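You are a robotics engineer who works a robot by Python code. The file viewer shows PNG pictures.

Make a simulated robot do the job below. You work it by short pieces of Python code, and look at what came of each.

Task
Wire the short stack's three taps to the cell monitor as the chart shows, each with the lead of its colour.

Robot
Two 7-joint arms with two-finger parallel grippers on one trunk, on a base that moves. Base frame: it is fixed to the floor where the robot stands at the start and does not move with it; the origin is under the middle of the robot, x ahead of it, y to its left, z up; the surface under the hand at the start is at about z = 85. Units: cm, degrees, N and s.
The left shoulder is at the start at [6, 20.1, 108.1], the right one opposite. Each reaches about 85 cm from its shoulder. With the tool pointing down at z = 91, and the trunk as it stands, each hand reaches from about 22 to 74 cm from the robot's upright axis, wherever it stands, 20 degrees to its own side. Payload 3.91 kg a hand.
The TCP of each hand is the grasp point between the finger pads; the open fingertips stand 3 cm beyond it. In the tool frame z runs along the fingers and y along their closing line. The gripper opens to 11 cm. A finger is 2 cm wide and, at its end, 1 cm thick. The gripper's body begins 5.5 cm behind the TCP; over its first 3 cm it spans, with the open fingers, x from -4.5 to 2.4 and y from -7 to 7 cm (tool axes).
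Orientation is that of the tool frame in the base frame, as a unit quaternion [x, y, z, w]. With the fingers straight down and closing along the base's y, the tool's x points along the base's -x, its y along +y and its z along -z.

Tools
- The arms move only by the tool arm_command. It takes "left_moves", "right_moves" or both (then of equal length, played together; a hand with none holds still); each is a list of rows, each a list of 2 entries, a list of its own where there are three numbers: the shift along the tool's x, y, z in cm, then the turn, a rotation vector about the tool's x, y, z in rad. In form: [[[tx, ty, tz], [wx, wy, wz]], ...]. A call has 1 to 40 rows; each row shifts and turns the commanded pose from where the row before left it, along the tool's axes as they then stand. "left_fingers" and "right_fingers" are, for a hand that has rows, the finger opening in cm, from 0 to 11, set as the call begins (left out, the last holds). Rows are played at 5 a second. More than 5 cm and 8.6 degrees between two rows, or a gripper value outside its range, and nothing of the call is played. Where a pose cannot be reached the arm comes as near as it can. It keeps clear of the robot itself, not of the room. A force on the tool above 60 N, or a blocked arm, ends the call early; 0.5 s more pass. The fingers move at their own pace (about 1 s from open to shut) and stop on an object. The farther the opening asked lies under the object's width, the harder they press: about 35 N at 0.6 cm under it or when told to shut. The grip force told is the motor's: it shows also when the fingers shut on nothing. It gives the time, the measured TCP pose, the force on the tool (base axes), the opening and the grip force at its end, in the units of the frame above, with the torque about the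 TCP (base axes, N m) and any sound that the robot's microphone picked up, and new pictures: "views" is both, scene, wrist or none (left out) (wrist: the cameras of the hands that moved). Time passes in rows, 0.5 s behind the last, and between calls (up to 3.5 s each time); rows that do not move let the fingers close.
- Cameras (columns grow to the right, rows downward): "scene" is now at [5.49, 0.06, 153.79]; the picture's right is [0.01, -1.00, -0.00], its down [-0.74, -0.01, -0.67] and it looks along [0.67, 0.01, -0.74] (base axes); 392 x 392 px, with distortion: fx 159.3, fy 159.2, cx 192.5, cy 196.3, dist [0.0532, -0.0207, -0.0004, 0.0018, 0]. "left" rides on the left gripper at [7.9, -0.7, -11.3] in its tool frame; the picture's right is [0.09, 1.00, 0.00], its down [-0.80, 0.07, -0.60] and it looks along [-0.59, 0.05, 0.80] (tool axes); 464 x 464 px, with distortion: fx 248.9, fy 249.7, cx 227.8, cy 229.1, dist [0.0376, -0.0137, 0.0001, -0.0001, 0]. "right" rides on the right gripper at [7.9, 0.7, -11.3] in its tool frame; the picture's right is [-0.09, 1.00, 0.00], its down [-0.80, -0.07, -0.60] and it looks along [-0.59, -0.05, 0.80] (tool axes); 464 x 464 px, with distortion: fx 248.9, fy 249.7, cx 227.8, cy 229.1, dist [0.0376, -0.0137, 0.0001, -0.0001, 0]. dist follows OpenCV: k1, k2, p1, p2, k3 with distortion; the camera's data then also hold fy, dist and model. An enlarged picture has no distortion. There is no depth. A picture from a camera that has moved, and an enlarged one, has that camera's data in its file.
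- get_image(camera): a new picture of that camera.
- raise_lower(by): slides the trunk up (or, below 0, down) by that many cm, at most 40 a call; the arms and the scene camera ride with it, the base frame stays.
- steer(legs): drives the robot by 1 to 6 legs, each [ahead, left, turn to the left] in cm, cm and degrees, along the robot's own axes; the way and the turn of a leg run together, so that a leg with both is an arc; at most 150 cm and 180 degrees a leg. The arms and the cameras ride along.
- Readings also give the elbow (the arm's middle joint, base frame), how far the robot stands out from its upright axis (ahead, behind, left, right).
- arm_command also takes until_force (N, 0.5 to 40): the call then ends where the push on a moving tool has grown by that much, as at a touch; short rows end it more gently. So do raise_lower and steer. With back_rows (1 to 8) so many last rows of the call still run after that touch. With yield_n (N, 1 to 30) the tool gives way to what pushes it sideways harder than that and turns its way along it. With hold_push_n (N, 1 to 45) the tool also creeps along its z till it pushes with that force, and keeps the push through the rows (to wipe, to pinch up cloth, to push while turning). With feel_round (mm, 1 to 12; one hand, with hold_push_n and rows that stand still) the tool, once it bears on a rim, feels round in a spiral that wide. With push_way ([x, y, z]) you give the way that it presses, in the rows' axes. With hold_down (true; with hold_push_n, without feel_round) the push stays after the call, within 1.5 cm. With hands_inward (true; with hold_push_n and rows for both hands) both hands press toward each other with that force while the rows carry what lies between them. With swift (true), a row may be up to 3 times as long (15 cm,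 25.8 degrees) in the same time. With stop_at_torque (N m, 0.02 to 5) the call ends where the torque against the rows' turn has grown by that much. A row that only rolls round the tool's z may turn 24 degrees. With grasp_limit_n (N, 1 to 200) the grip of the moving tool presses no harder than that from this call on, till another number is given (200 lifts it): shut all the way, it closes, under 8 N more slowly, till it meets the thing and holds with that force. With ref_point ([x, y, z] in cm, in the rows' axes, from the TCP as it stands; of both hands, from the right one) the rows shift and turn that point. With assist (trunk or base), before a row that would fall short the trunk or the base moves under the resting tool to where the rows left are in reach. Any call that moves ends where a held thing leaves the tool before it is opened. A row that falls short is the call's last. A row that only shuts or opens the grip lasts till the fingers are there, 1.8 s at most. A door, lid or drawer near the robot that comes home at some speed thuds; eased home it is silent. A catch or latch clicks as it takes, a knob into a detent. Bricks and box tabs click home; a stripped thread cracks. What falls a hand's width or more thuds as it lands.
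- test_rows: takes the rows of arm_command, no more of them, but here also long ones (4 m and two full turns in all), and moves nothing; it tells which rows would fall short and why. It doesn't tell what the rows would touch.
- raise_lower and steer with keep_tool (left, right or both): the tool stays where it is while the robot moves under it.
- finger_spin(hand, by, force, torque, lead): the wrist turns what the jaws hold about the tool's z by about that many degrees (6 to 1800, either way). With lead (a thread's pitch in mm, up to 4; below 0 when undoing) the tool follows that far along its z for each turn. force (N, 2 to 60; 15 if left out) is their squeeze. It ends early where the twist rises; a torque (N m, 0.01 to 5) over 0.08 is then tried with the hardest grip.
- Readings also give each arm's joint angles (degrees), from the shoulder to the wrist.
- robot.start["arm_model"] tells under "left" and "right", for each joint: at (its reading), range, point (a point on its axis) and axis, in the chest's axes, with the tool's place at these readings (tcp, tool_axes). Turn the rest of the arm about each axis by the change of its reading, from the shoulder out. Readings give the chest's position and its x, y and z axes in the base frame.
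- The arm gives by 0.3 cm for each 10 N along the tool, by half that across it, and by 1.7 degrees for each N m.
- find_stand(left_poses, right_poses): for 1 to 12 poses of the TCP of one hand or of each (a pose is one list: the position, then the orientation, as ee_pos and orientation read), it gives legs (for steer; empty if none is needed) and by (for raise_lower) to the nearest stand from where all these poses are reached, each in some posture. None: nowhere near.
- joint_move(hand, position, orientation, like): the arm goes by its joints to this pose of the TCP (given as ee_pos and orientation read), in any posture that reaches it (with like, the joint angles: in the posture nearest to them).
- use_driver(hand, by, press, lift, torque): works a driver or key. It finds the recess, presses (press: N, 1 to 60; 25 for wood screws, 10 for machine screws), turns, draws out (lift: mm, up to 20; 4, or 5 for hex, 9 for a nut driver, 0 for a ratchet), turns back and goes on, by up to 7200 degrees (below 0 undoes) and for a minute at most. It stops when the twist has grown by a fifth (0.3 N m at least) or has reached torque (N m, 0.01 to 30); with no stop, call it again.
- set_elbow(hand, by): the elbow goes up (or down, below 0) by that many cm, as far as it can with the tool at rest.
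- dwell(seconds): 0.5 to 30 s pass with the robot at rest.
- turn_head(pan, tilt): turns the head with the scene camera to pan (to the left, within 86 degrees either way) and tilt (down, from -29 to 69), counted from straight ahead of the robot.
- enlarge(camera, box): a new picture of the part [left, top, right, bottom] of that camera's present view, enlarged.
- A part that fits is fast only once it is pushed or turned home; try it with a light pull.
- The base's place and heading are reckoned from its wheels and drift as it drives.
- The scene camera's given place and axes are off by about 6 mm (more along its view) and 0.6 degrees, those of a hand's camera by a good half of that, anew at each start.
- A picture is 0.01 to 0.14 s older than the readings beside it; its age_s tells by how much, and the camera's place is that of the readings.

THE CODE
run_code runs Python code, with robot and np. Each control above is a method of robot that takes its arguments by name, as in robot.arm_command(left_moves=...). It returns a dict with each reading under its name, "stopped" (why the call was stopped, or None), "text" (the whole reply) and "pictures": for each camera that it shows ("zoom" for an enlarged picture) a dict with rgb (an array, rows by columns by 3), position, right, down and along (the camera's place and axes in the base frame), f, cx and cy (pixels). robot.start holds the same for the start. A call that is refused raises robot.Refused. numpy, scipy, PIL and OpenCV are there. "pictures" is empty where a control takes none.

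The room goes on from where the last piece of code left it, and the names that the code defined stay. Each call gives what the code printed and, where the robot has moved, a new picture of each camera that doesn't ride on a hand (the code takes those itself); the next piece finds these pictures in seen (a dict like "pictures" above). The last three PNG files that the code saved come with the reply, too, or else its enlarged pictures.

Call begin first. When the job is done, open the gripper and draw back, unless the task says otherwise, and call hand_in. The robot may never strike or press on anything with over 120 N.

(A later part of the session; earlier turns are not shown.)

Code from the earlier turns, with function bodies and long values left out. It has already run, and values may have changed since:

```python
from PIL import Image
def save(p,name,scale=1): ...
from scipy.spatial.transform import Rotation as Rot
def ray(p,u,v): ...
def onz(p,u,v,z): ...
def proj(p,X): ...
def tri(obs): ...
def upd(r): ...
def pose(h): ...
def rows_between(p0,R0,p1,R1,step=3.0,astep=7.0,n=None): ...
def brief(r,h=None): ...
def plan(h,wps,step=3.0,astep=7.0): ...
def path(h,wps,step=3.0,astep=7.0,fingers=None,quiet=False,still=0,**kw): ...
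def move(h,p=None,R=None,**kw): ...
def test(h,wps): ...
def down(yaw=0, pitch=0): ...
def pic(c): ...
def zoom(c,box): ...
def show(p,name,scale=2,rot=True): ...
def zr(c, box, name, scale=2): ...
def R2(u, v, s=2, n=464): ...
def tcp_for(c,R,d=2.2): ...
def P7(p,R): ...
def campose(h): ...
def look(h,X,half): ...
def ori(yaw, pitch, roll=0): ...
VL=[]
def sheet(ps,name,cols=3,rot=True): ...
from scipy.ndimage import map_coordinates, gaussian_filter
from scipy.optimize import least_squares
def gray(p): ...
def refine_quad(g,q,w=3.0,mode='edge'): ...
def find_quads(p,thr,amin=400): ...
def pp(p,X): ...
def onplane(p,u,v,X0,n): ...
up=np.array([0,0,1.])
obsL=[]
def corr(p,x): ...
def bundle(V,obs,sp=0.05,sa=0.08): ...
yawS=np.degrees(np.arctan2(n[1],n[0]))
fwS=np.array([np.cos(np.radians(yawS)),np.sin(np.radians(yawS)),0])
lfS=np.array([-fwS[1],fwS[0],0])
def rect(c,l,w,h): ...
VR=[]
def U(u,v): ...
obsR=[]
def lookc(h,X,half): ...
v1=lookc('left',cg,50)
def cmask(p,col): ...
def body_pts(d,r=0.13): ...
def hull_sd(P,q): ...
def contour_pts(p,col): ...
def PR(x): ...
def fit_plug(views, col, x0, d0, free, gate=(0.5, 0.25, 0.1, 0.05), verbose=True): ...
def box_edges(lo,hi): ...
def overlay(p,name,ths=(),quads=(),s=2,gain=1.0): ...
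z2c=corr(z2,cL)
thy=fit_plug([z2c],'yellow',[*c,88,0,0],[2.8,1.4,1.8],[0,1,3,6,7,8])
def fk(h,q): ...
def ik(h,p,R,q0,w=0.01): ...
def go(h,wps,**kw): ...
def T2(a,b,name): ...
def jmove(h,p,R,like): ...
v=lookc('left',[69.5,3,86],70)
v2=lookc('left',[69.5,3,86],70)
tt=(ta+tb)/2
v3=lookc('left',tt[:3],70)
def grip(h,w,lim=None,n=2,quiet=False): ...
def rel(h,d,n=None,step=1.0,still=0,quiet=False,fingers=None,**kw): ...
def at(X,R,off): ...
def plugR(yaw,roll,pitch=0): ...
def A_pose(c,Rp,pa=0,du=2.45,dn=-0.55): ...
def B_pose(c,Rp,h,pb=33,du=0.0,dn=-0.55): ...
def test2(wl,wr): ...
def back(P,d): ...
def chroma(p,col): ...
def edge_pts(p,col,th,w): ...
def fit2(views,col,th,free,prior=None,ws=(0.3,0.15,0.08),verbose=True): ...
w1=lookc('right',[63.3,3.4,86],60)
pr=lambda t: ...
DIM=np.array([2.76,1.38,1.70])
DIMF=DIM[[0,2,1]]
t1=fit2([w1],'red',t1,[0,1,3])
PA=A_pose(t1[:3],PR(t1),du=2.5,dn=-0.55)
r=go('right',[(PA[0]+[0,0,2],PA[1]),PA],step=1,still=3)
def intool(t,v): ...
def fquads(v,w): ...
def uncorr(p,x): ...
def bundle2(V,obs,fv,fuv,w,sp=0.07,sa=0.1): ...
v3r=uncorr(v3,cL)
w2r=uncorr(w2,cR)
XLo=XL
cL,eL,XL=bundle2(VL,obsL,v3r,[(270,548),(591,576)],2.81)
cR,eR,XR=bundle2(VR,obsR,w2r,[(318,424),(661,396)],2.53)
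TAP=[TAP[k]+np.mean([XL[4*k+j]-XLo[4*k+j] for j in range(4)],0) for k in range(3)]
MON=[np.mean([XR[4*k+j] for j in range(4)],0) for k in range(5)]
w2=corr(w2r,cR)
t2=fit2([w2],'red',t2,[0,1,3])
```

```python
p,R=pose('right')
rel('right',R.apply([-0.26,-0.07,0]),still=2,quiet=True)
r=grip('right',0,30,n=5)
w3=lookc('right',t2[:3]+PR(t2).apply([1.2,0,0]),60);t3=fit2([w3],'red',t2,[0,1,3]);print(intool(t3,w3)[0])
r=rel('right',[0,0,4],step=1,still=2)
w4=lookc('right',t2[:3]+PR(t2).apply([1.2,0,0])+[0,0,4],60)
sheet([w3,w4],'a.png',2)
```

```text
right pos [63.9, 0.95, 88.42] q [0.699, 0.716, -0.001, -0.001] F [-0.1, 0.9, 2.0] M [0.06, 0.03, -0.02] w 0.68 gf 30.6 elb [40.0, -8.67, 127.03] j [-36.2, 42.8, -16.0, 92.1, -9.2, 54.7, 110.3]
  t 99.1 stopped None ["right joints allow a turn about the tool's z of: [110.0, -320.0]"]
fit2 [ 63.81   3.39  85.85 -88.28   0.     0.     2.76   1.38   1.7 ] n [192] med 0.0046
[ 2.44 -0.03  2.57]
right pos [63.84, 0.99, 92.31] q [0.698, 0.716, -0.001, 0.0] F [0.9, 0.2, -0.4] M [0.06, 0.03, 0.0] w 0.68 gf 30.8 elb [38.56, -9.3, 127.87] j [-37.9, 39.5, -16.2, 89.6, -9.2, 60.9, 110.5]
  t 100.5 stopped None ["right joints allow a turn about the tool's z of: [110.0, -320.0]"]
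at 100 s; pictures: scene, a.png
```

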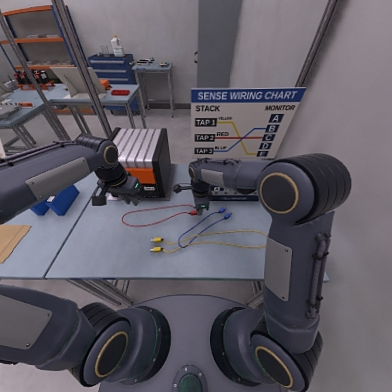

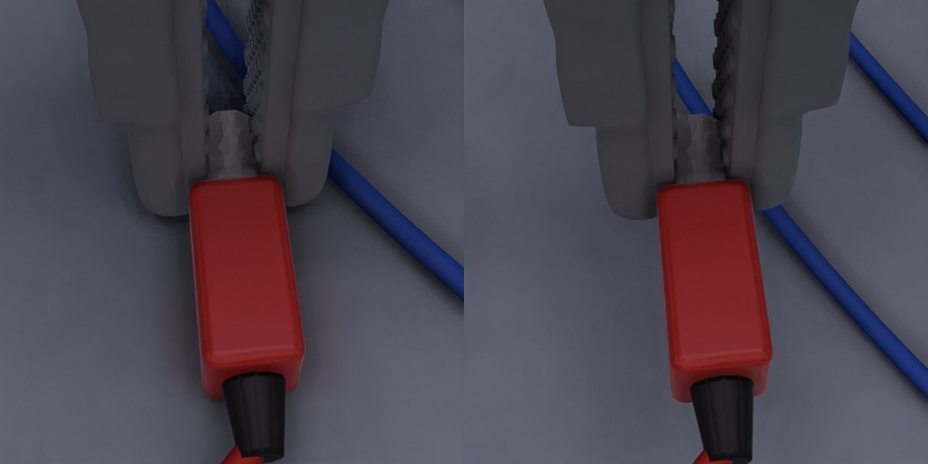

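```python
def set_from(c,Rp,d): return np.r_[c,Rp.as_euler('ZYX',degrees=True),d]
def toolview(v):
    p,R=v['tcp'];q=dict(v);q['position']=R.inv().apply(v['position']-p)
    for k in('right','down','along'): q[k]=R.inv().apply(v[k])
    return q
ca,Ra=intool(t3,w3);anchorA=ca+Ra.apply([1.95,0,0])
def fitA(v,col,c,Rr,anchor):
    p,R=v['tcp'];th=set_from(p+R.apply(c),R*Rr,DIM);X=p+R.apply(anchor)
    return fit2([v],col,th,range(6),lambda t:(t[:3]+PR(t).apply([1.95,0,0])-X)*0.5)
t4=fitA(w4,'red',ca,Ra,anchorA);ca,Ra=intool(t4,w4);print(ca)
H=np.array([64,9,97.]);Rp=plugR(-22,45)
def hold_pose(c,Rp,cin,Rin):
    R=Rp*Rin.inv();return (np.array(c,float)-R.apply(cin),R)
PA=hold_pose(H,Rp,ca,Ra);PB=B_pose(H,Rp,'left')
go('left',[back(PB,13)],fingers=3.4,step=2.5,astep=6)
r=go('right',[hold_pose([63.5,5,96],plugR(-70,5),ca,Ra),PA],step=2,astep=5,still=2)
r=go('left',[back(PB,6)],step=2,still=2)
a1=lookc('right',H,80);b1=lookc('left',H,80);sheet([a1,b1],'a.png',2)
```

```text
fit2 [ 63.75   3.38  89.75 -88.56   0.25  -0.11   2.76   1.38   1.7 ] n [192] med 0.0017
[ 2.4  -0.03  2.56]
left pos [59.34, 20.58, 106.15] q [0.061, 0.889, -0.411, 0.192] F [0.2, -0.1, 0.1] M [-0.02, -0.01, 0.02] w 3.42 gf 0.1 elb [25.31, 42.32, 130.39] j [-14.4, -5.5, -19.1, 118.2, 37.5, 50.2, -30.0]
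  t 103.5 stopped None ["left joints allow a turn about the tool's z of: [140.0, -200.0]"]
right pos [65.63, 6.32, 98.79] q [0.178, 0.905, 0.378, 0.077] F [-0.1, 0.5, -0.8] M [0.02, 0.01, 0.02] w 0.68 gf 30.9 elb [36.3, -22.16, 127.07] j [-1.5, 29.0, 22.3, 101.2, 14.6, 33.6, 21.1]
  t 107.4 stopped None ["right joints allow a turn about the tool's z of: [180.0, -250.0]"]
left pos [61.16, 15.59, 101.97] q [0.065, 0.891, -0.409, 0.186] F [0.0, 0.0, 0.1] M [0.0, -0.02, 0.0] w 3.42 gf 0.0 elb [30.53, 39.97, 130.75] j [-16.5, 4.7, -16.7, 120.0, 47.6, 40.7, -38.1]
  t 109.3 stopped None ["left joints allow a turn about the tool's z of: [130.0, -210.0]"]
at 109 s; pictures: scene, a.png
```

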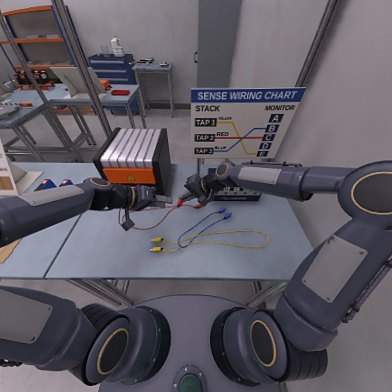

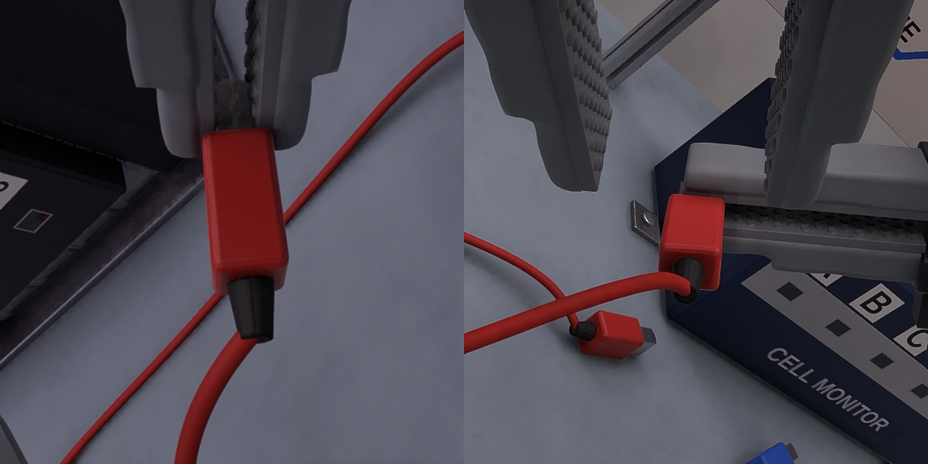

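```python
t5=fitA(a1,'red',ca,Ra,anchorA);ca2,Ra2=intool(t5,a1);print(ca2)
t6=fit2([b1],'red',t5,range(3));t7=fit2([a1,b1],'red',t5,range(6))
PB=B_pose(t7[:3],PR(t5),'left',du=0.2,dn=-0.8)
r=go('left',[back(PB,2.0)],step=1.5,still=2)
b2=lookc('left',t7[:3],70);a2=lookc('right',t7[:3],70)
t8=fit2([a2,b2],'red',np.r_[t7[:3],t5[3:]],range(3))
PB=B_pose(t8[:3],PR(t5),'left',du=0.2,dn=-0.8)
r=go('left',[PB],step=0.5,still=2,until_force=4)
b3=lookc('left',t7[:3],70);a3=lookc('right',t7[:3],70);sheet([a2,b2,a3,b3],'a.png',2)
```

```text
fit2 [ 64.41   9.02  96.6  -32.77 -11.54  48.44   2.76   1.38   1.7 ] n [142] med 0.0062
[ 2.19 -0.13  2.99]
fit2 [ 63.62   9.33  96.93 -32.77 -11.54  48.44   2.76   1.38   1.7 ] n [48] med 0.0236
fit2 [ 64.26   8.93  96.76 -34.39 -12.82  47.76   2.76   1.38   1.7 ] n [142, 21] med 0.0065
left pos [63.18, 12.43, 98.62] q [0.177, 0.85, -0.432, 0.244] F [-0.9, 0.2, 0.4] M [-0.01, -0.02, 0.02] w 3.42 gf 0.1 elb [36.27, 37.92, 130.4] j [-10.9, 15.2, -12.7, 119.7, 67.1, 41.3, -72.6]
  t 110.6 stopped None ["left joints allow a turn about the tool's z of: [100.0, -250.0]"]
fit2 [ 64.2    8.91  96.79 -32.77 -11.54  48.44   2.76   1.38   1.7 ] n [139, 64] med 0.0188
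left pos [63.31, 10.59, 97.88] q [0.183, 0.847, -0.439, 0.238] F [0.9, -0.4, -0.1] M [0.01, 0.01, -0.03] w 3.42 gf 0.1 elb [37.73, 37.2, 129.85] j [-11.3, 18.0, -11.1, 119.3, 70.1, 40.3, -74.9]
  t 112.0 stopped None ["left joints allow a turn about the tool's z of: [100.0, -250.0]"]
at 112 s; pictures: scene, a.png
```

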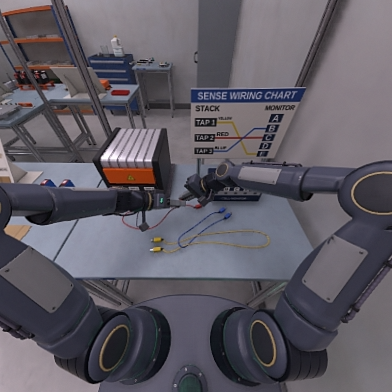

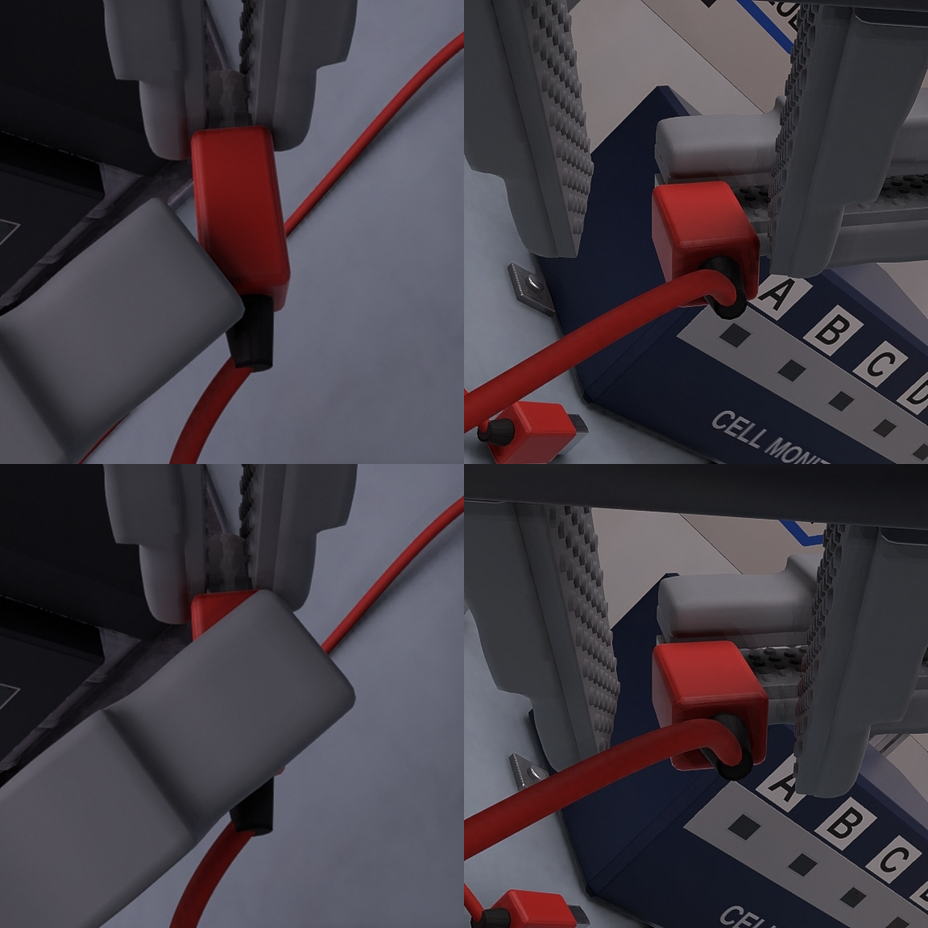

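```python
p,R=a1['tcp'];tn=set_from(p+R.apply(ca),R*Ra,DIM);print('nominal',tn)
ta_=fit_plug([a1,b1,a2,b2,b3],'red',tn[:6],DIM,range(6),gate=(0.3,0.15,0.08))
tb_=fit2([a1,b1,a2,b2,b3],'red',ta_,range(6))
tc_=fit2([a1,b1],'red',ta_,range(6))
def multi(name,items,gain=1.3):
    ims=[overlay(v,None,[t] if t is not None else [],q,s=2,gain=gain).resize((696,696),Image.LANCZOS) for v,t,q in items];n=len(ims)
    im=Image.new('RGB',(696*min(n,2),696*((n+1)//2)))
    for i,a in enumerate(ims): im.paste(a,(696*(i%2),696*(i//2)))
    im.save(name)
multi('a.png',[(a1,tb_,()),(b1,tb_,()),(b2,tb_,()),(b3,tb_,())])
```

```text
nominal [ 64.12   8.89  96.98 -22.3   -0.11  45.27   2.76   1.38   1.7 ]
fit [ 63.98   8.85  96.94 -24.8   -3.38  43.51   2.76   1.38   1.7 ] n [367, 158, 345, 277, 362] rms 0.0302
fit2 [ 64.     8.86  96.9  -22.49   0.08  42.98   2.76   1.38   1.7 ] n [139, 63, 138, 127, 133] med 0.0121
fit2 [ 63.92   8.83  97.   -22.9   -0.37  44.84   2.76   1.38   1.7 ] n [142, 86] med 0.0051
at 112 s; pictures: a.png
```

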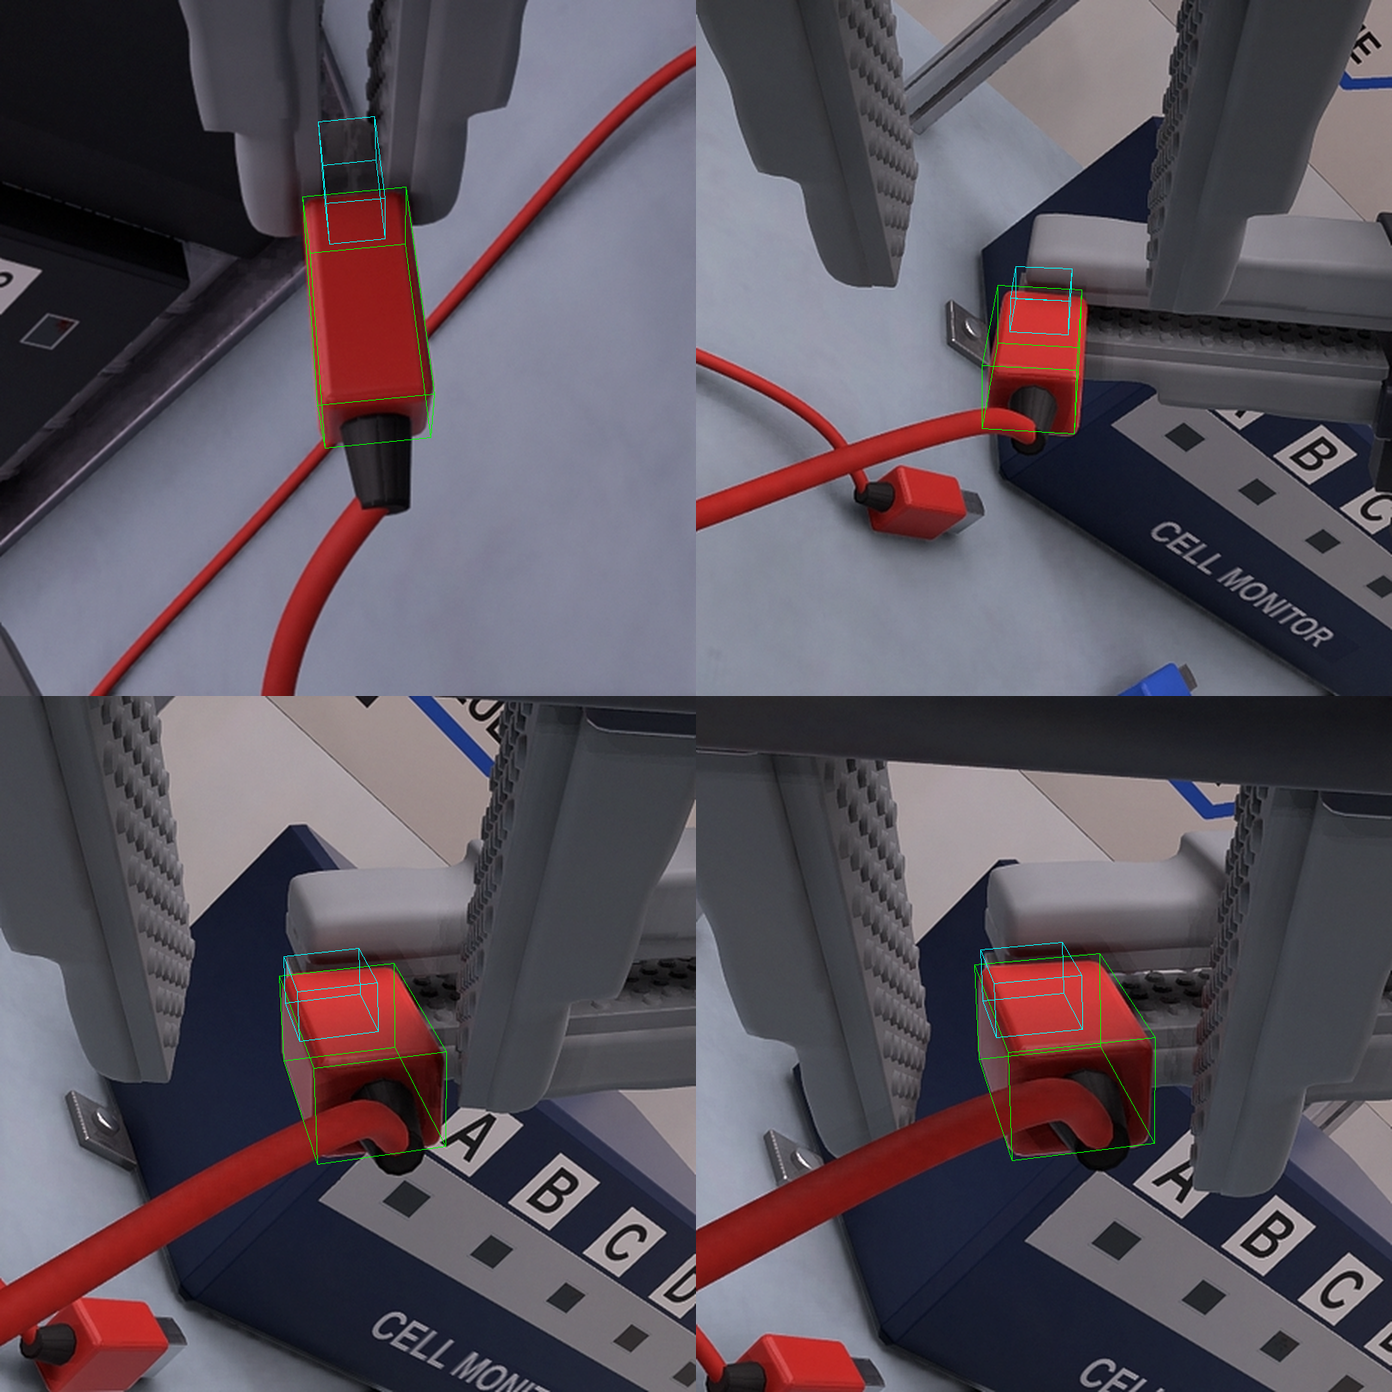

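```python
tH=np.r_[63.98,8.86,96.93,-22.4,-0.1,45,DIM]
PB=B_pose(tH[:3],PR(tH),'left',du=0.15,dn=-0.8)
p,R=pose('left')
r=go('left',[back((p,R),2.5),back(PB,2.5)],step=1,astep=4,still=1,quiet=True)
r=go('left',[PB],step=0.5,still=2,until_force=4)
b4=lookc('left',tH[:3],70);a4=lookc('right',tH[:3],70)
t9=fit2([b4],'red',tH,range(3),lambda t:(t[:3]-tH[:3])*0.3);print(intool(t9,b4)[0])
multi('a.png',[(a4,tH,()),(b4,t9,fquads(b4,3.42))])
```

```text
left pos [63.24, 10.46, 98.1] q [0.067, 0.89, -0.411, 0.187] F [0.1, -0.5, 0.0] M [-0.02, 0.0, 0.04] w 3.42 gf 0.1 elb [36.47, 37.04, 130.31] j [-16.9, 15.6, -12.3, 119.1, 61.3, 32.9, -49.2]
  t 115.6 stopped None ["left joints allow a turn about the tool's z of: [130.0, -230.0]"]
fit2 [ 63.92   8.89  96.96 -22.4   -0.1   45.     2.76   1.38   1.7 ] n [132] med 0.0066
[-0.13 -0.04  2.05]
at 116 s; pictures: scene, a.png
```

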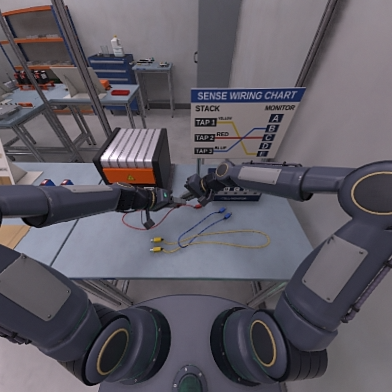

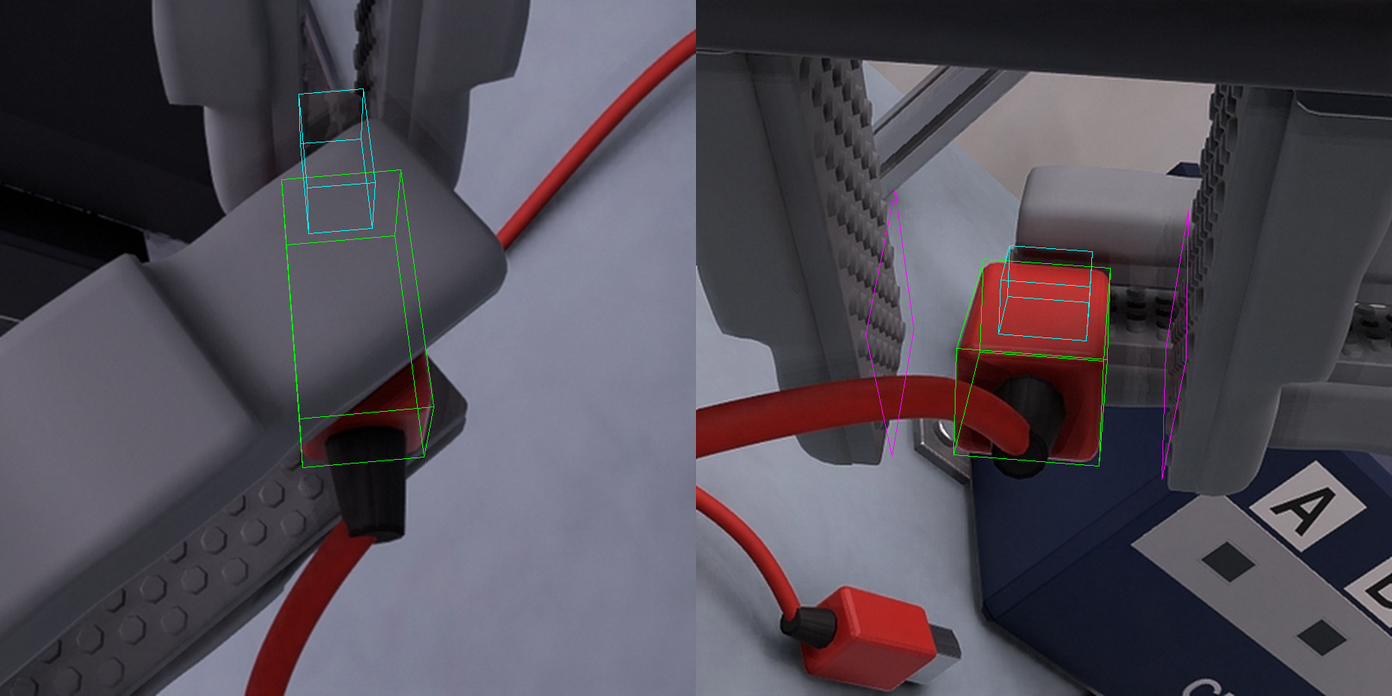

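```python
r=grip('left',0,35,n=5);brief(r,'right')
b5=lookc('left',tH[:3],50);t10=fit2([b5],'red',t9,range(3),lambda t:(t[:3]-tH[:3])*0.3);print(intool(t10,b5)[0])
if 1.4<r['left_grip_width']<1.8:
    r=grip('right',2.6,n=3)
    p,R=pose('right');u=PR(tH).apply([1,0,0])
    r=go('right',[(p+u*0.5-R.apply([0,0,3]),R),(p+u*0.5-R.apply([0,0,10]),R)],step=1.5)
    b6=lookc('left',tH[:3],50);t11=fit2([b6],'red',t10,range(3),lambda t:(t[:3]-tH[:3])*0.3);print(intool(t11,b6)[0])
    multi('a.png',[(b5,t10,()),(b6,t11,())])
```

```text
left pos [63.24, 10.46, 98.14] q [0.067, 0.89, -0.411, 0.186] F [0.8, -0.1, 0.4] M [-0.02, -0.03, 0.04] w 1.59 gf 34.9 elb [36.47, 37.04, 130.31] j [-16.9, 15.6, -12.4, 119.1, 61.1, 33.0, -49.1]
  t 117.4 stopped None ["left joints allow a turn about the tool's z of: [130.0, -230.0]"]
right pos [65.65, 6.31, 98.8] q [0.179, 0.905, 0.377, 0.078] F [-0.7, 0.9, -0.6] M [-0.02, -0.04, 0.0] w 0.68 gf 30.8 elb [36.3, -22.16, 127.07] j [-1.6, 29.0, 22.3, 101.3, 14.5, 33.6, 21.3]
  t 117.4 stopped None ["left joints allow a turn about the tool's z of: [130.0, -230.0]"]
fit2 [ 63.97   8.87  96.92 -22.4   -0.1   45.     2.76   1.38   1.7 ] n [166] med 0.0177
[-0.15  0.02  2.12]
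right pos [65.65, 6.31, 98.83] q [0.179, 0.905, 0.378, 0.077] F [0.4, -0.2, -0.6] M [-0.02, 0.0, 0.05] w 2.61 gf 0.0 elb [36.3, -22.16, 127.07] j [-1.7, 29.0, 22.3, 101.2, 14.5, 33.7, 21.3]
  t 118.6 stopped None ["right joints allow a turn about the tool's z of: [180.0, -250.0]"]
right pos [63.34, -0.24, 105.85] q [0.179, 0.905, 0.378, 0.077] F [-0.2, -0.8, 0.8] M [0.03, 0.0, 0.03] w 2.61 gf 0.0 elb [29.13, -23.11, 129.22] j [5.5, 16.7, 23.0, 99.0, 17.7, 49.4, 18.5]
  t 120.7 stopped None ["right joints allow a turn about the tool's z of: [160.0, -250.0]"]
fit2 [ 63.96   8.88  96.91 -22.4   -0.1   45.     2.76   1.38   1.7 ] n [167] med 0.0139
[-0.14  0.03  2.11]
at 121 s; pictures: scene, a.png
```

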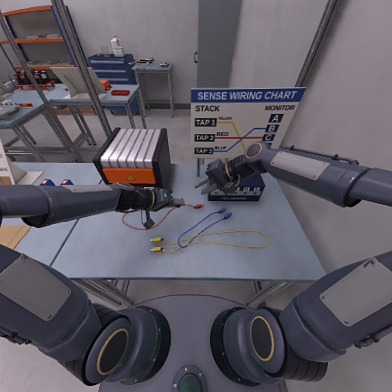

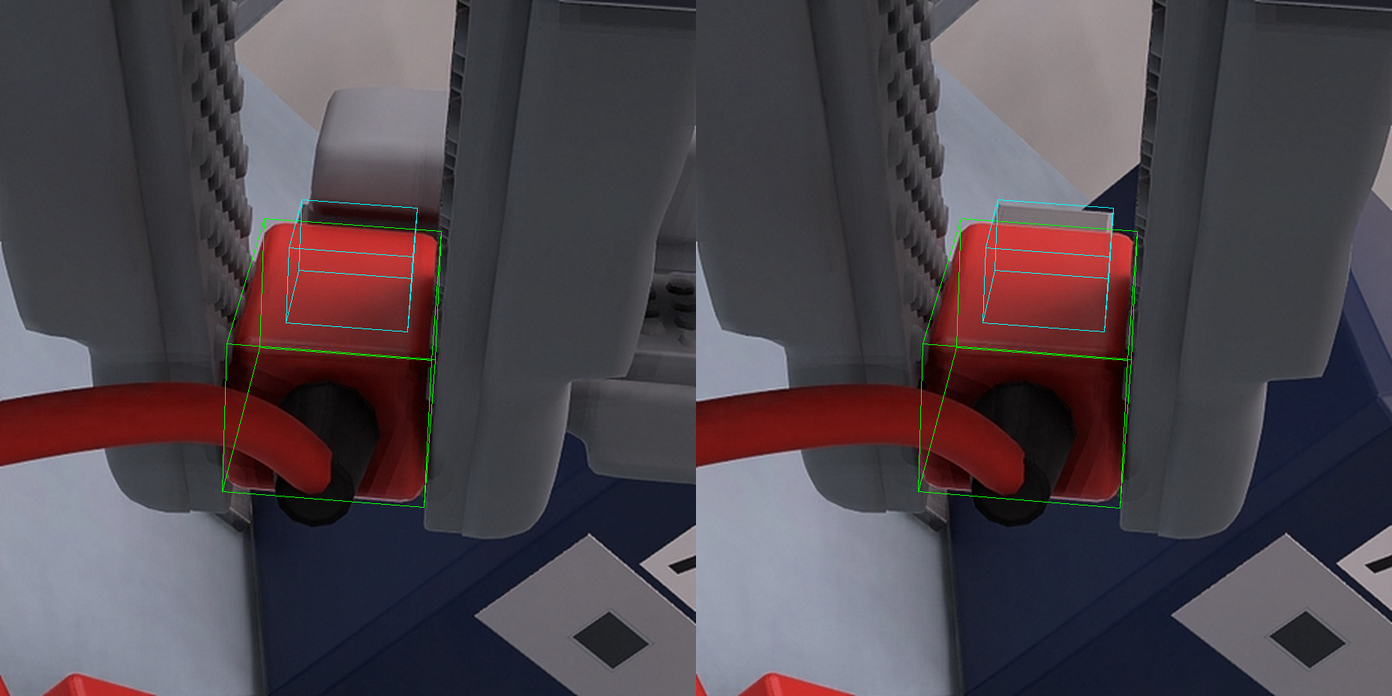

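```python
a6=lookc('right',tH[:3],50);t12=fit2([a6,b6],'red',t11,range(6));cb,Rb=intool(t12,b6);print(cb,(down(0,33)*Rb).as_euler('ZYX',degrees=True))
overlay(a6,'b.png',[t12],gain=1.3)
cb,Rb=intool(t11,b6);Rb=Rb*Rot.from_euler('x',-90,degrees=True);print(cb,(down(0,33)*Rb).as_euler('ZYX',degrees=True))
Rb=down(0,33).inv();cb=np.array([-0.14,0.02,2.11])
go('right',[([58,-14,104],down(-20,10))],quiet=True)
def ins_pose(S,yaw,gap,cin,Rin):
    Rp=plugR(yaw,0);return hold_pose(S-Rp.apply([1.38+1.3+gap,0,0]),Rp,cin,Rin)
r=go('left',[hold_pose([67,22,96],plugR(-12,-15),cb,Rb),ins_pose(TAP[1],yawS,5,cb,Rb),ins_pose(TAP[1],yawS,2,cb,Rb)],step=2,astep=5,still=3)
i1=lookc('left',TAP[1]-fwS*1.5,60)
def held(v,cin,Rin,d=DIMF):
    p,R=v['tcp'];return set_from(p+R.apply(cin),R*Rin,d)
overlay(i1,'a.png',[held(i1,cb,Rb)],[rect(TAP[1],lfS,1.364,0.98)],gain=1.5)
```

```text
fit2 [ 64.03   8.82  96.88 -21.65  -0.75  44.84   2.76   1.38   1.7 ] n [114, 167] med 0.0193
[-0.19  0.03  2.2 ] [ 0.16 -1.14 89.8 ]
[-0.14  0.03  2.11] [ 0.08 -0.15 -0.04]
left pos [71.85, 30.14, 92.92] q [0.065, 0.957, -0.018, 0.282] F [-0.5, -0.2, 0.2] M [-0.02, -0.02, 0.0] w 1.59 gf 35.4 elb [37.36, 34.21, 131.06] j [-27.4, 19.7, -37.5, 113.0, -9.2, 15.8, -2.6]
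  t 126.0 stopped None ["left joints allow a turn about the tool's z of: [210.0, -240.0]"]
at 126 s; pictures: scene, b.png, a.png
```

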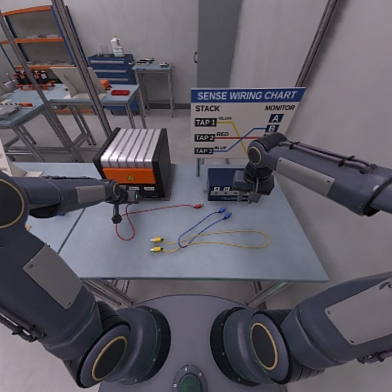

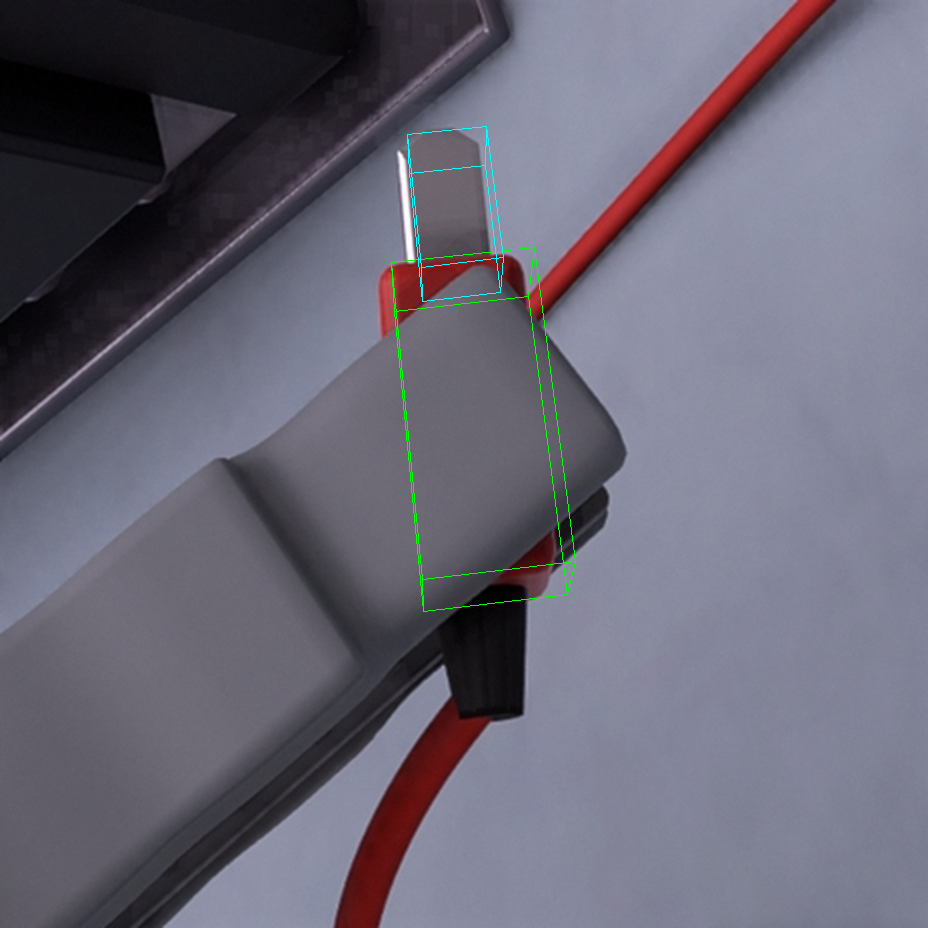

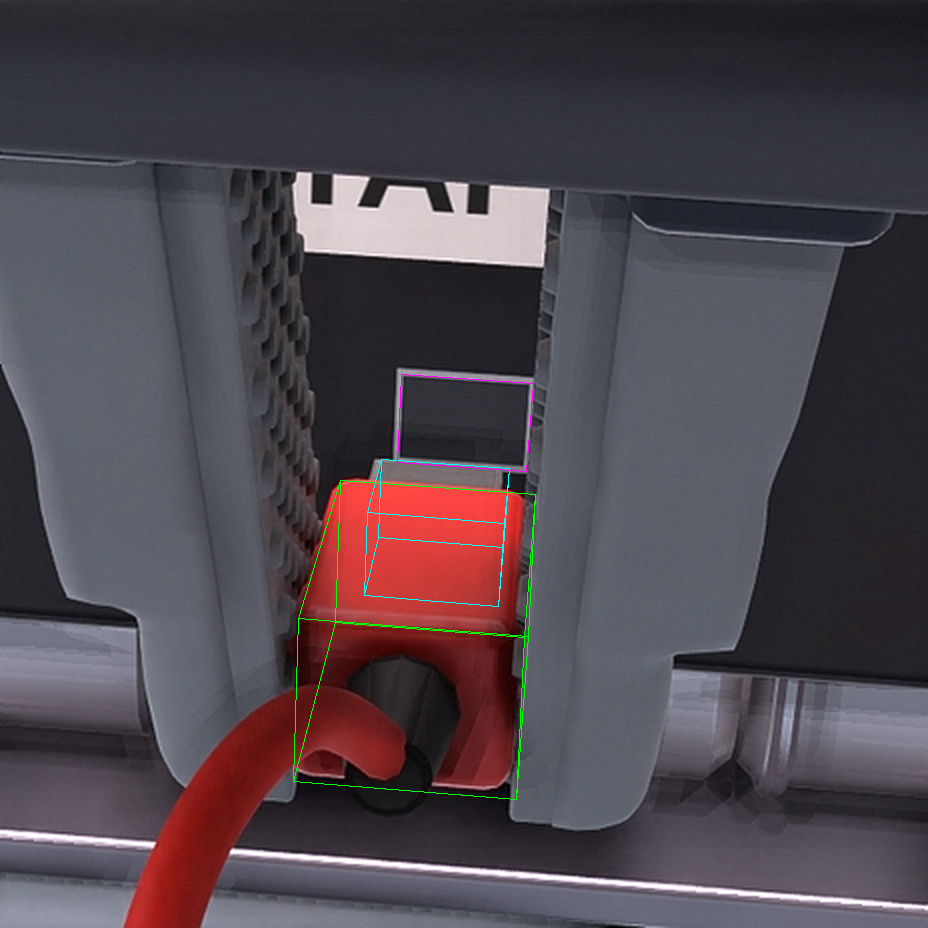

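```python
def edge_fit_shift(v,S,l,w,h,mode,sides=(0,1,3),fr=(0.15,0.85),sw=6):
    # shift of the socket in its plane from its top/left/right edges
    g=gaussian_filter(gray(v),0.5);Q=rect(S,l,w,h);res={}
    for i in sides:
        a,b=pp(v,np.array([Q[i],Q[(i+1)%4]]));c=pp(v,S)[0];t=(b-a)/np.linalg.norm(b-a);n=np.array([t[1],-t[0]]);n*=np.sign(n@(a-c))
        fs=np.linspace(0.2,0.8,15) if i in(0,2) else (np.linspace(*fr,15) if i==1 else 1-np.linspace(*fr,15))
        s=np.arange(-sw,sw,0.1);pr=np.mean([map_coordinates(g,(a+f*(b-a)+s[:,None]*n).T[::-1],order=1) for f in fs],0)
        d=pr-np.median(pr) if mode=='line' else np.gradient(pr);k=d.argmax();ww=np.clip(d-0.5*d[k],0,None)*(abs(s-s[k])<2.5)
        m=a+fs.mean()*(b-a);X=onplane(v,*(m+n*(ww@s)/ww.sum()),S,np.cross(l,up))-onplane(v,*m,S,np.cross(l,up))
        res[i]=round(float(X[2] if i in(0,2) else X@l),3)
    return res
def tip_err(t,S,f):
    u=PR(t).apply([1,0,0]);X=t[:3]+u*(1.38+1.3);l=np.cross(up,f)
    return np.array([(S-X)@f,(S-X)@l,(S-X)[2]])
def refit_held(v,col,cin,Rin):
    t0=held(v,cin,Rin);d=t0[:3]-v['position'];d/=np.linalg.norm(d)
    t=fit2([v],col,t0,range(3),lambda t:np.array([(t[:3]-t0[:3])@d*10]),ws=(0.1,0.06),verbose=False)
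    return t,intool(t,v)[0]
t,c_=refit_held(i1,'red',cb,Rb);print(c_,edge_fit_shift(i1,TAP[1],lfS,1.364,0.98,'line',sides=(0,1,3)),tip_err(t,TAP[1],fwS),t[3:6])
e=tip_err(t,TAP[1],fwS)
r=rel('left',fwS*(e[0]-0.35)+lfS*e[1]+up*e[2],step=0.4,still=3,until_force=4)
i2=lookc('left',TAP[1]-fwS*1,40)
t,c2=refit_held(i2,'red',c_,Rb);print(c2,edge_fit_shift(i2,TAP[1],lfS,1.364,0.98,'line',fr=(0.02,0.2),sw=9),tip_err(t,TAP[1],fwS),t[3:6])
multi('a.png',[(i2,t,[rect(TAP[1],lfS,1.364,0.98)]),(i2,None,())],gain=1.5)
```

```text
[-0.18  0.07  2.09] {0: 0.019, 1: 0.006, 3: 0.013} [ 2.12 -0.14 -0.01] [-7.73  0.17  0.13]
left pos [73.56, 29.69, 93.11] q [0.065, 0.957, -0.018, 0.282] F [-0.6, -0.7, -0.2] M [-0.03, 0.01, 0.02] w 1.59 gf 34.7 elb [38.45, 33.29, 130.36] j [-26.9, 22.2, -37.1, 109.6, -5.3, 17.0, -5.3]
  t 127.8 stopped None ["left joints allow a turn about the tool's z of: [210.0, -240.0]"]
[0.01 0.1  2.2 ] {0: -0.114, 1: 0.057, 3: 0.071} [ 0.46  0.05 -0.  ] [-7.73  0.17  0.13]
at 128 s; pictures: scene, a.png
```

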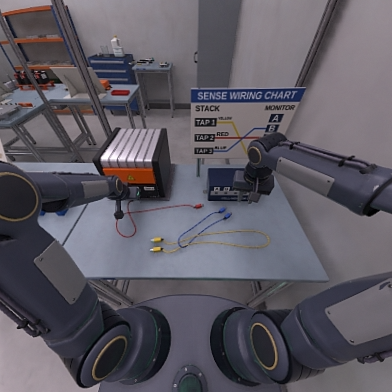

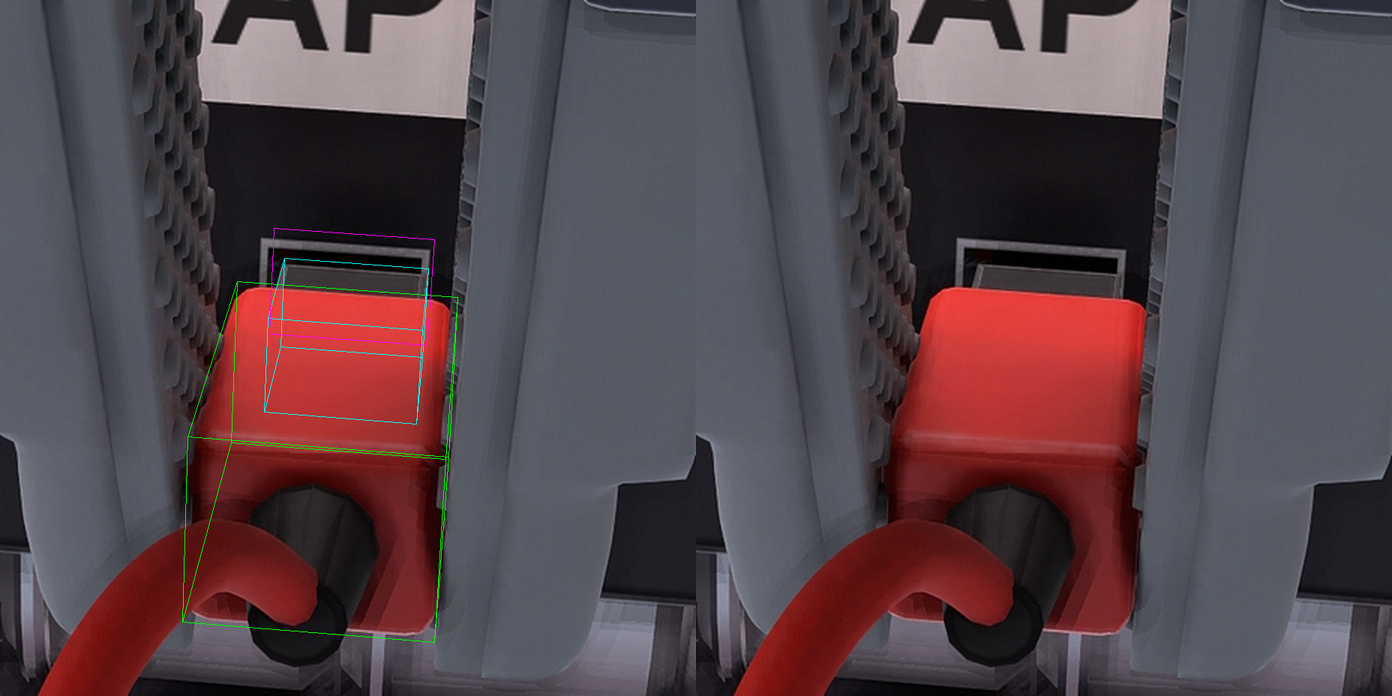

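```python
for vv in [b4,b5,b6,i1,i2]+[corr(x,cL) for x in VL[:3]]:
    q=toolview(vv);print(q['position'],np.round(q['along'],4),np.round(q['right'],4))
r=upd(robot.dwell(seconds=0.5));brief(r,'left')
i3=lookc('left',TAP[1]-fwS*1,40);print(toolview(i3)['position'],i3['position'],i2['position'])
t,c2=refit_held(i3,'red',c_,Rb);print(c2,edge_fit_shift(i3,TAP[1],lfS,1.364,0.98,'line',fr=(0.02,0.2),sw=12),tip_err(t,TAP[1],fwS),t[3:6])
```

```text
[  7.86  -0.68 -11.35] [-0.59  0.05  0.8 ] [0.09 1.   0.01]
[  7.88  -0.67 -11.35] [-0.59  0.05  0.8 ] [0.08 1.   0.01]
[  7.88  -0.67 -11.35] [-0.59  0.05  0.8 ] [0.09 1.   0.01]
[  7.91  -0.68 -11.45] [-0.59  0.05  0.8 ] [0.09 1.   0.  ]
[  8.03  -0.66 -11.28] [-0.59  0.05  0.8 ] [0.09 1.   0.  ]
[  7.85  -0.58 -11.39] [-0.59  0.05  0.8 ] [0.09 1.   0.  ]
[  7.8   -0.76 -11.21] [-0.59  0.05  0.8 ] [0.09 1.   0.01]
[  7.97  -0.59 -11.38] [-0.59  0.05  0.8 ] [0.09 1.   0.01]
left pos [73.56, 29.69, 93.1] q [0.065, 0.957, -0.018, 0.282] F [-0.2, -0.4, 0.5] M [0.05, 0.01, 0.02] w 1.59 gf 35.0 elb [38.45, 33.29, 130.36] j [-26.9, 22.2, -37.1, 109.6, -5.3, 16.9, -5.3]
  t 128.3 stopped None []
[  8.03  -0.65 -11.28] [60.72 30.77 98.22] [60.72 30.76 98.23]
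[0.01 0.1  2.2 ] {0: -0.133, 1: 0.065, 3: 0.079} [0.46 0.04 0.01] [-7.73  0.17  0.13]
at 128 s; pictures: scene, 217_zoom.png
```

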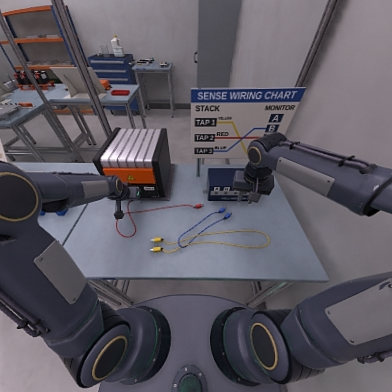

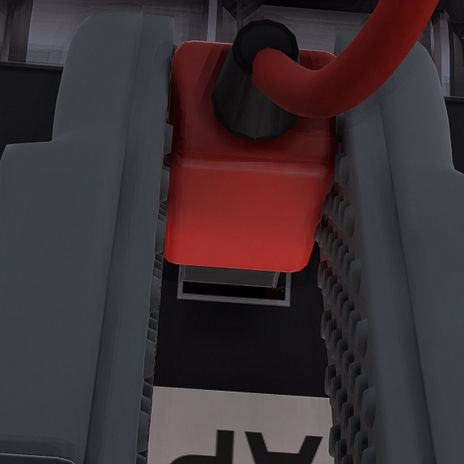

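```python
r=rel('left',lfS*0.11-up*0.1,still=2,quiet=True)
i4=lookc('left',TAP[1]-fwS*1,40)
r=rel('left',fwS*1.9,step=0.15,until_force=10,still=2)
i5=lookc('left',TAP[1]-fwS*1,40);print(tip_err(held(i5,cb,Rb),TAP[1],fwS))
multi('a.png',[(i4,None,()),(i5,None,())],gain=1.5)
```

```text
left pos [74.99, 29.56, 92.83] q [0.065, 0.957, -0.017, 0.281] F [-1.4, 0.0, 1.0] M [0.02, 0.04, -0.01] w 1.59 gf 35.1 elb [39.89, 33.01, 130.09] j [-24.3, 24.1, -34.9, 106.7, -4.0, 17.8, -6.4]
  t 132.2 stopped stopped in row 13 (left hand): the force on the tool changed by as much as was asked; the commanded pose now lies on the row's line, as far along as the tool got ["left joints allow a turn about the tool's z of: [210.0, -240.0]", "stopped in row 13 (left hand): the force on the tool changed by as much as was asked; the commanded pose now lies on the row's line, as far along as the tool got"]
[-1.05  0.06  0.13]
at 132 s; pictures: scene, a.png
```

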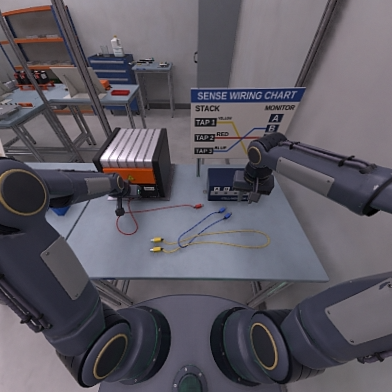

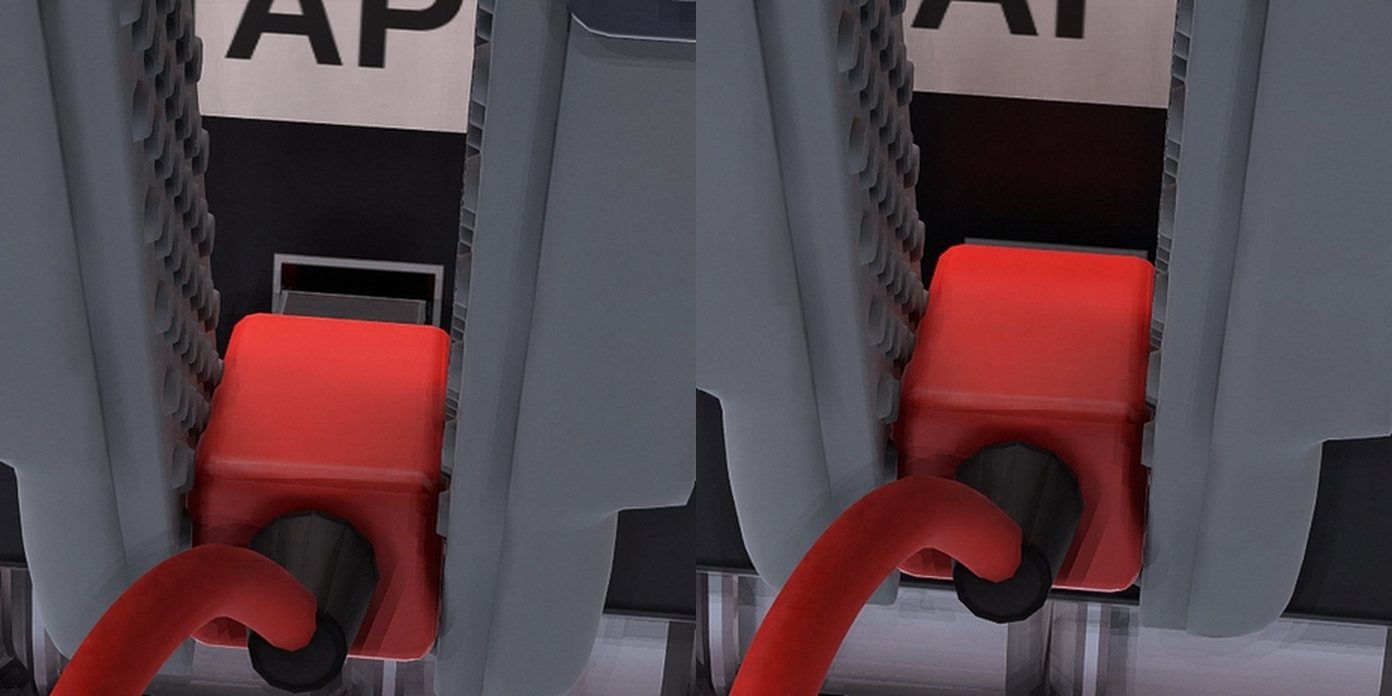

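```python
r=rel('left',fwS*0.8,step=0.08,until_force=20,still=2)
i6=lookc('left',TAP[1]-fwS*1,40);print(tip_err(held(i6,cb,Rb),TAP[1],fwS))
print(r['text'])
multi('a.png',[(i5,None,()),(i6,None,())],gain=1.5)
```

```text
left pos [75.51, 29.59, 92.95] q [0.064, 0.959, -0.016, 0.277] F [-11.2, 1.4, 0.3] M [0.0, 0.19, 0.02] w 1.59 gf 35.3 elb [39.88, 32.97, 129.94] j [-23.6, 25.0, -34.2, 105.0, -3.7, 19.2, -6.6]
  t 134.8 stopped None ["left joints allow a turn about the tool's z of: [210.0, -240.0]", 'heard: snap']
[-1.55 -0.05  0.05]
clock: 134.8
left_ee_pos: [75.51, 29.59, 92.95]
left_orientation: [0.064, 0.959, -0.016, 0.277]
left_contact_force: [-11.2, 1.4, 0.3]
left_mean force: [-10.78, 1.25, 0.14]
left_moment: [0.0, 0.19, 0.02]
left_grip_width: 1.59
left_grip_force: 35.3
left_joint angles: [-23.6, 25.0, -34.2, 105.0, -3.7, 19.2, -6.6]
left_elbow: [39.88, 32.97, 129.94]
right_ee_pos: [58.2, -14.18, 104.21]
right_orientation: [0.17, 0.981, -0.018, 0.088]
right_contact_force: [-0.1, -0.7, -0.3]
right_mean force: [0.01, -0.2, -0.24]
right_moment: [-0.01, 0.02, 0.01]
right_grip_width: 2.61
right_grip_force: 0.1
right_joint angles: [-5.8, 9.8, 13.2, 99.4, -28.3, 70.6, 38.4]
right_elbow: [25.23, -21.97, 130.48]
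left joints allow a turn about the tool's z of: [210.0, -240.0]
trunk travel left (down, up): [-43.5, 15.5]
robot x, y, heading: [17.69, 10.58, -8.0]
stands out: [56.9, 28.7, 32.2, 38.2]
chest position: [18.0, 10.39, 99.04]
chest axes: [[0.9911, -0.1332, -0.0006], [0.1332, 0.9911, 0.0], [0.0006, -0.0001, 1.0]]
head pan, tilt: [0.5, 47.9]
heard: snap
at 135 s; pictures: scene, a.png
```

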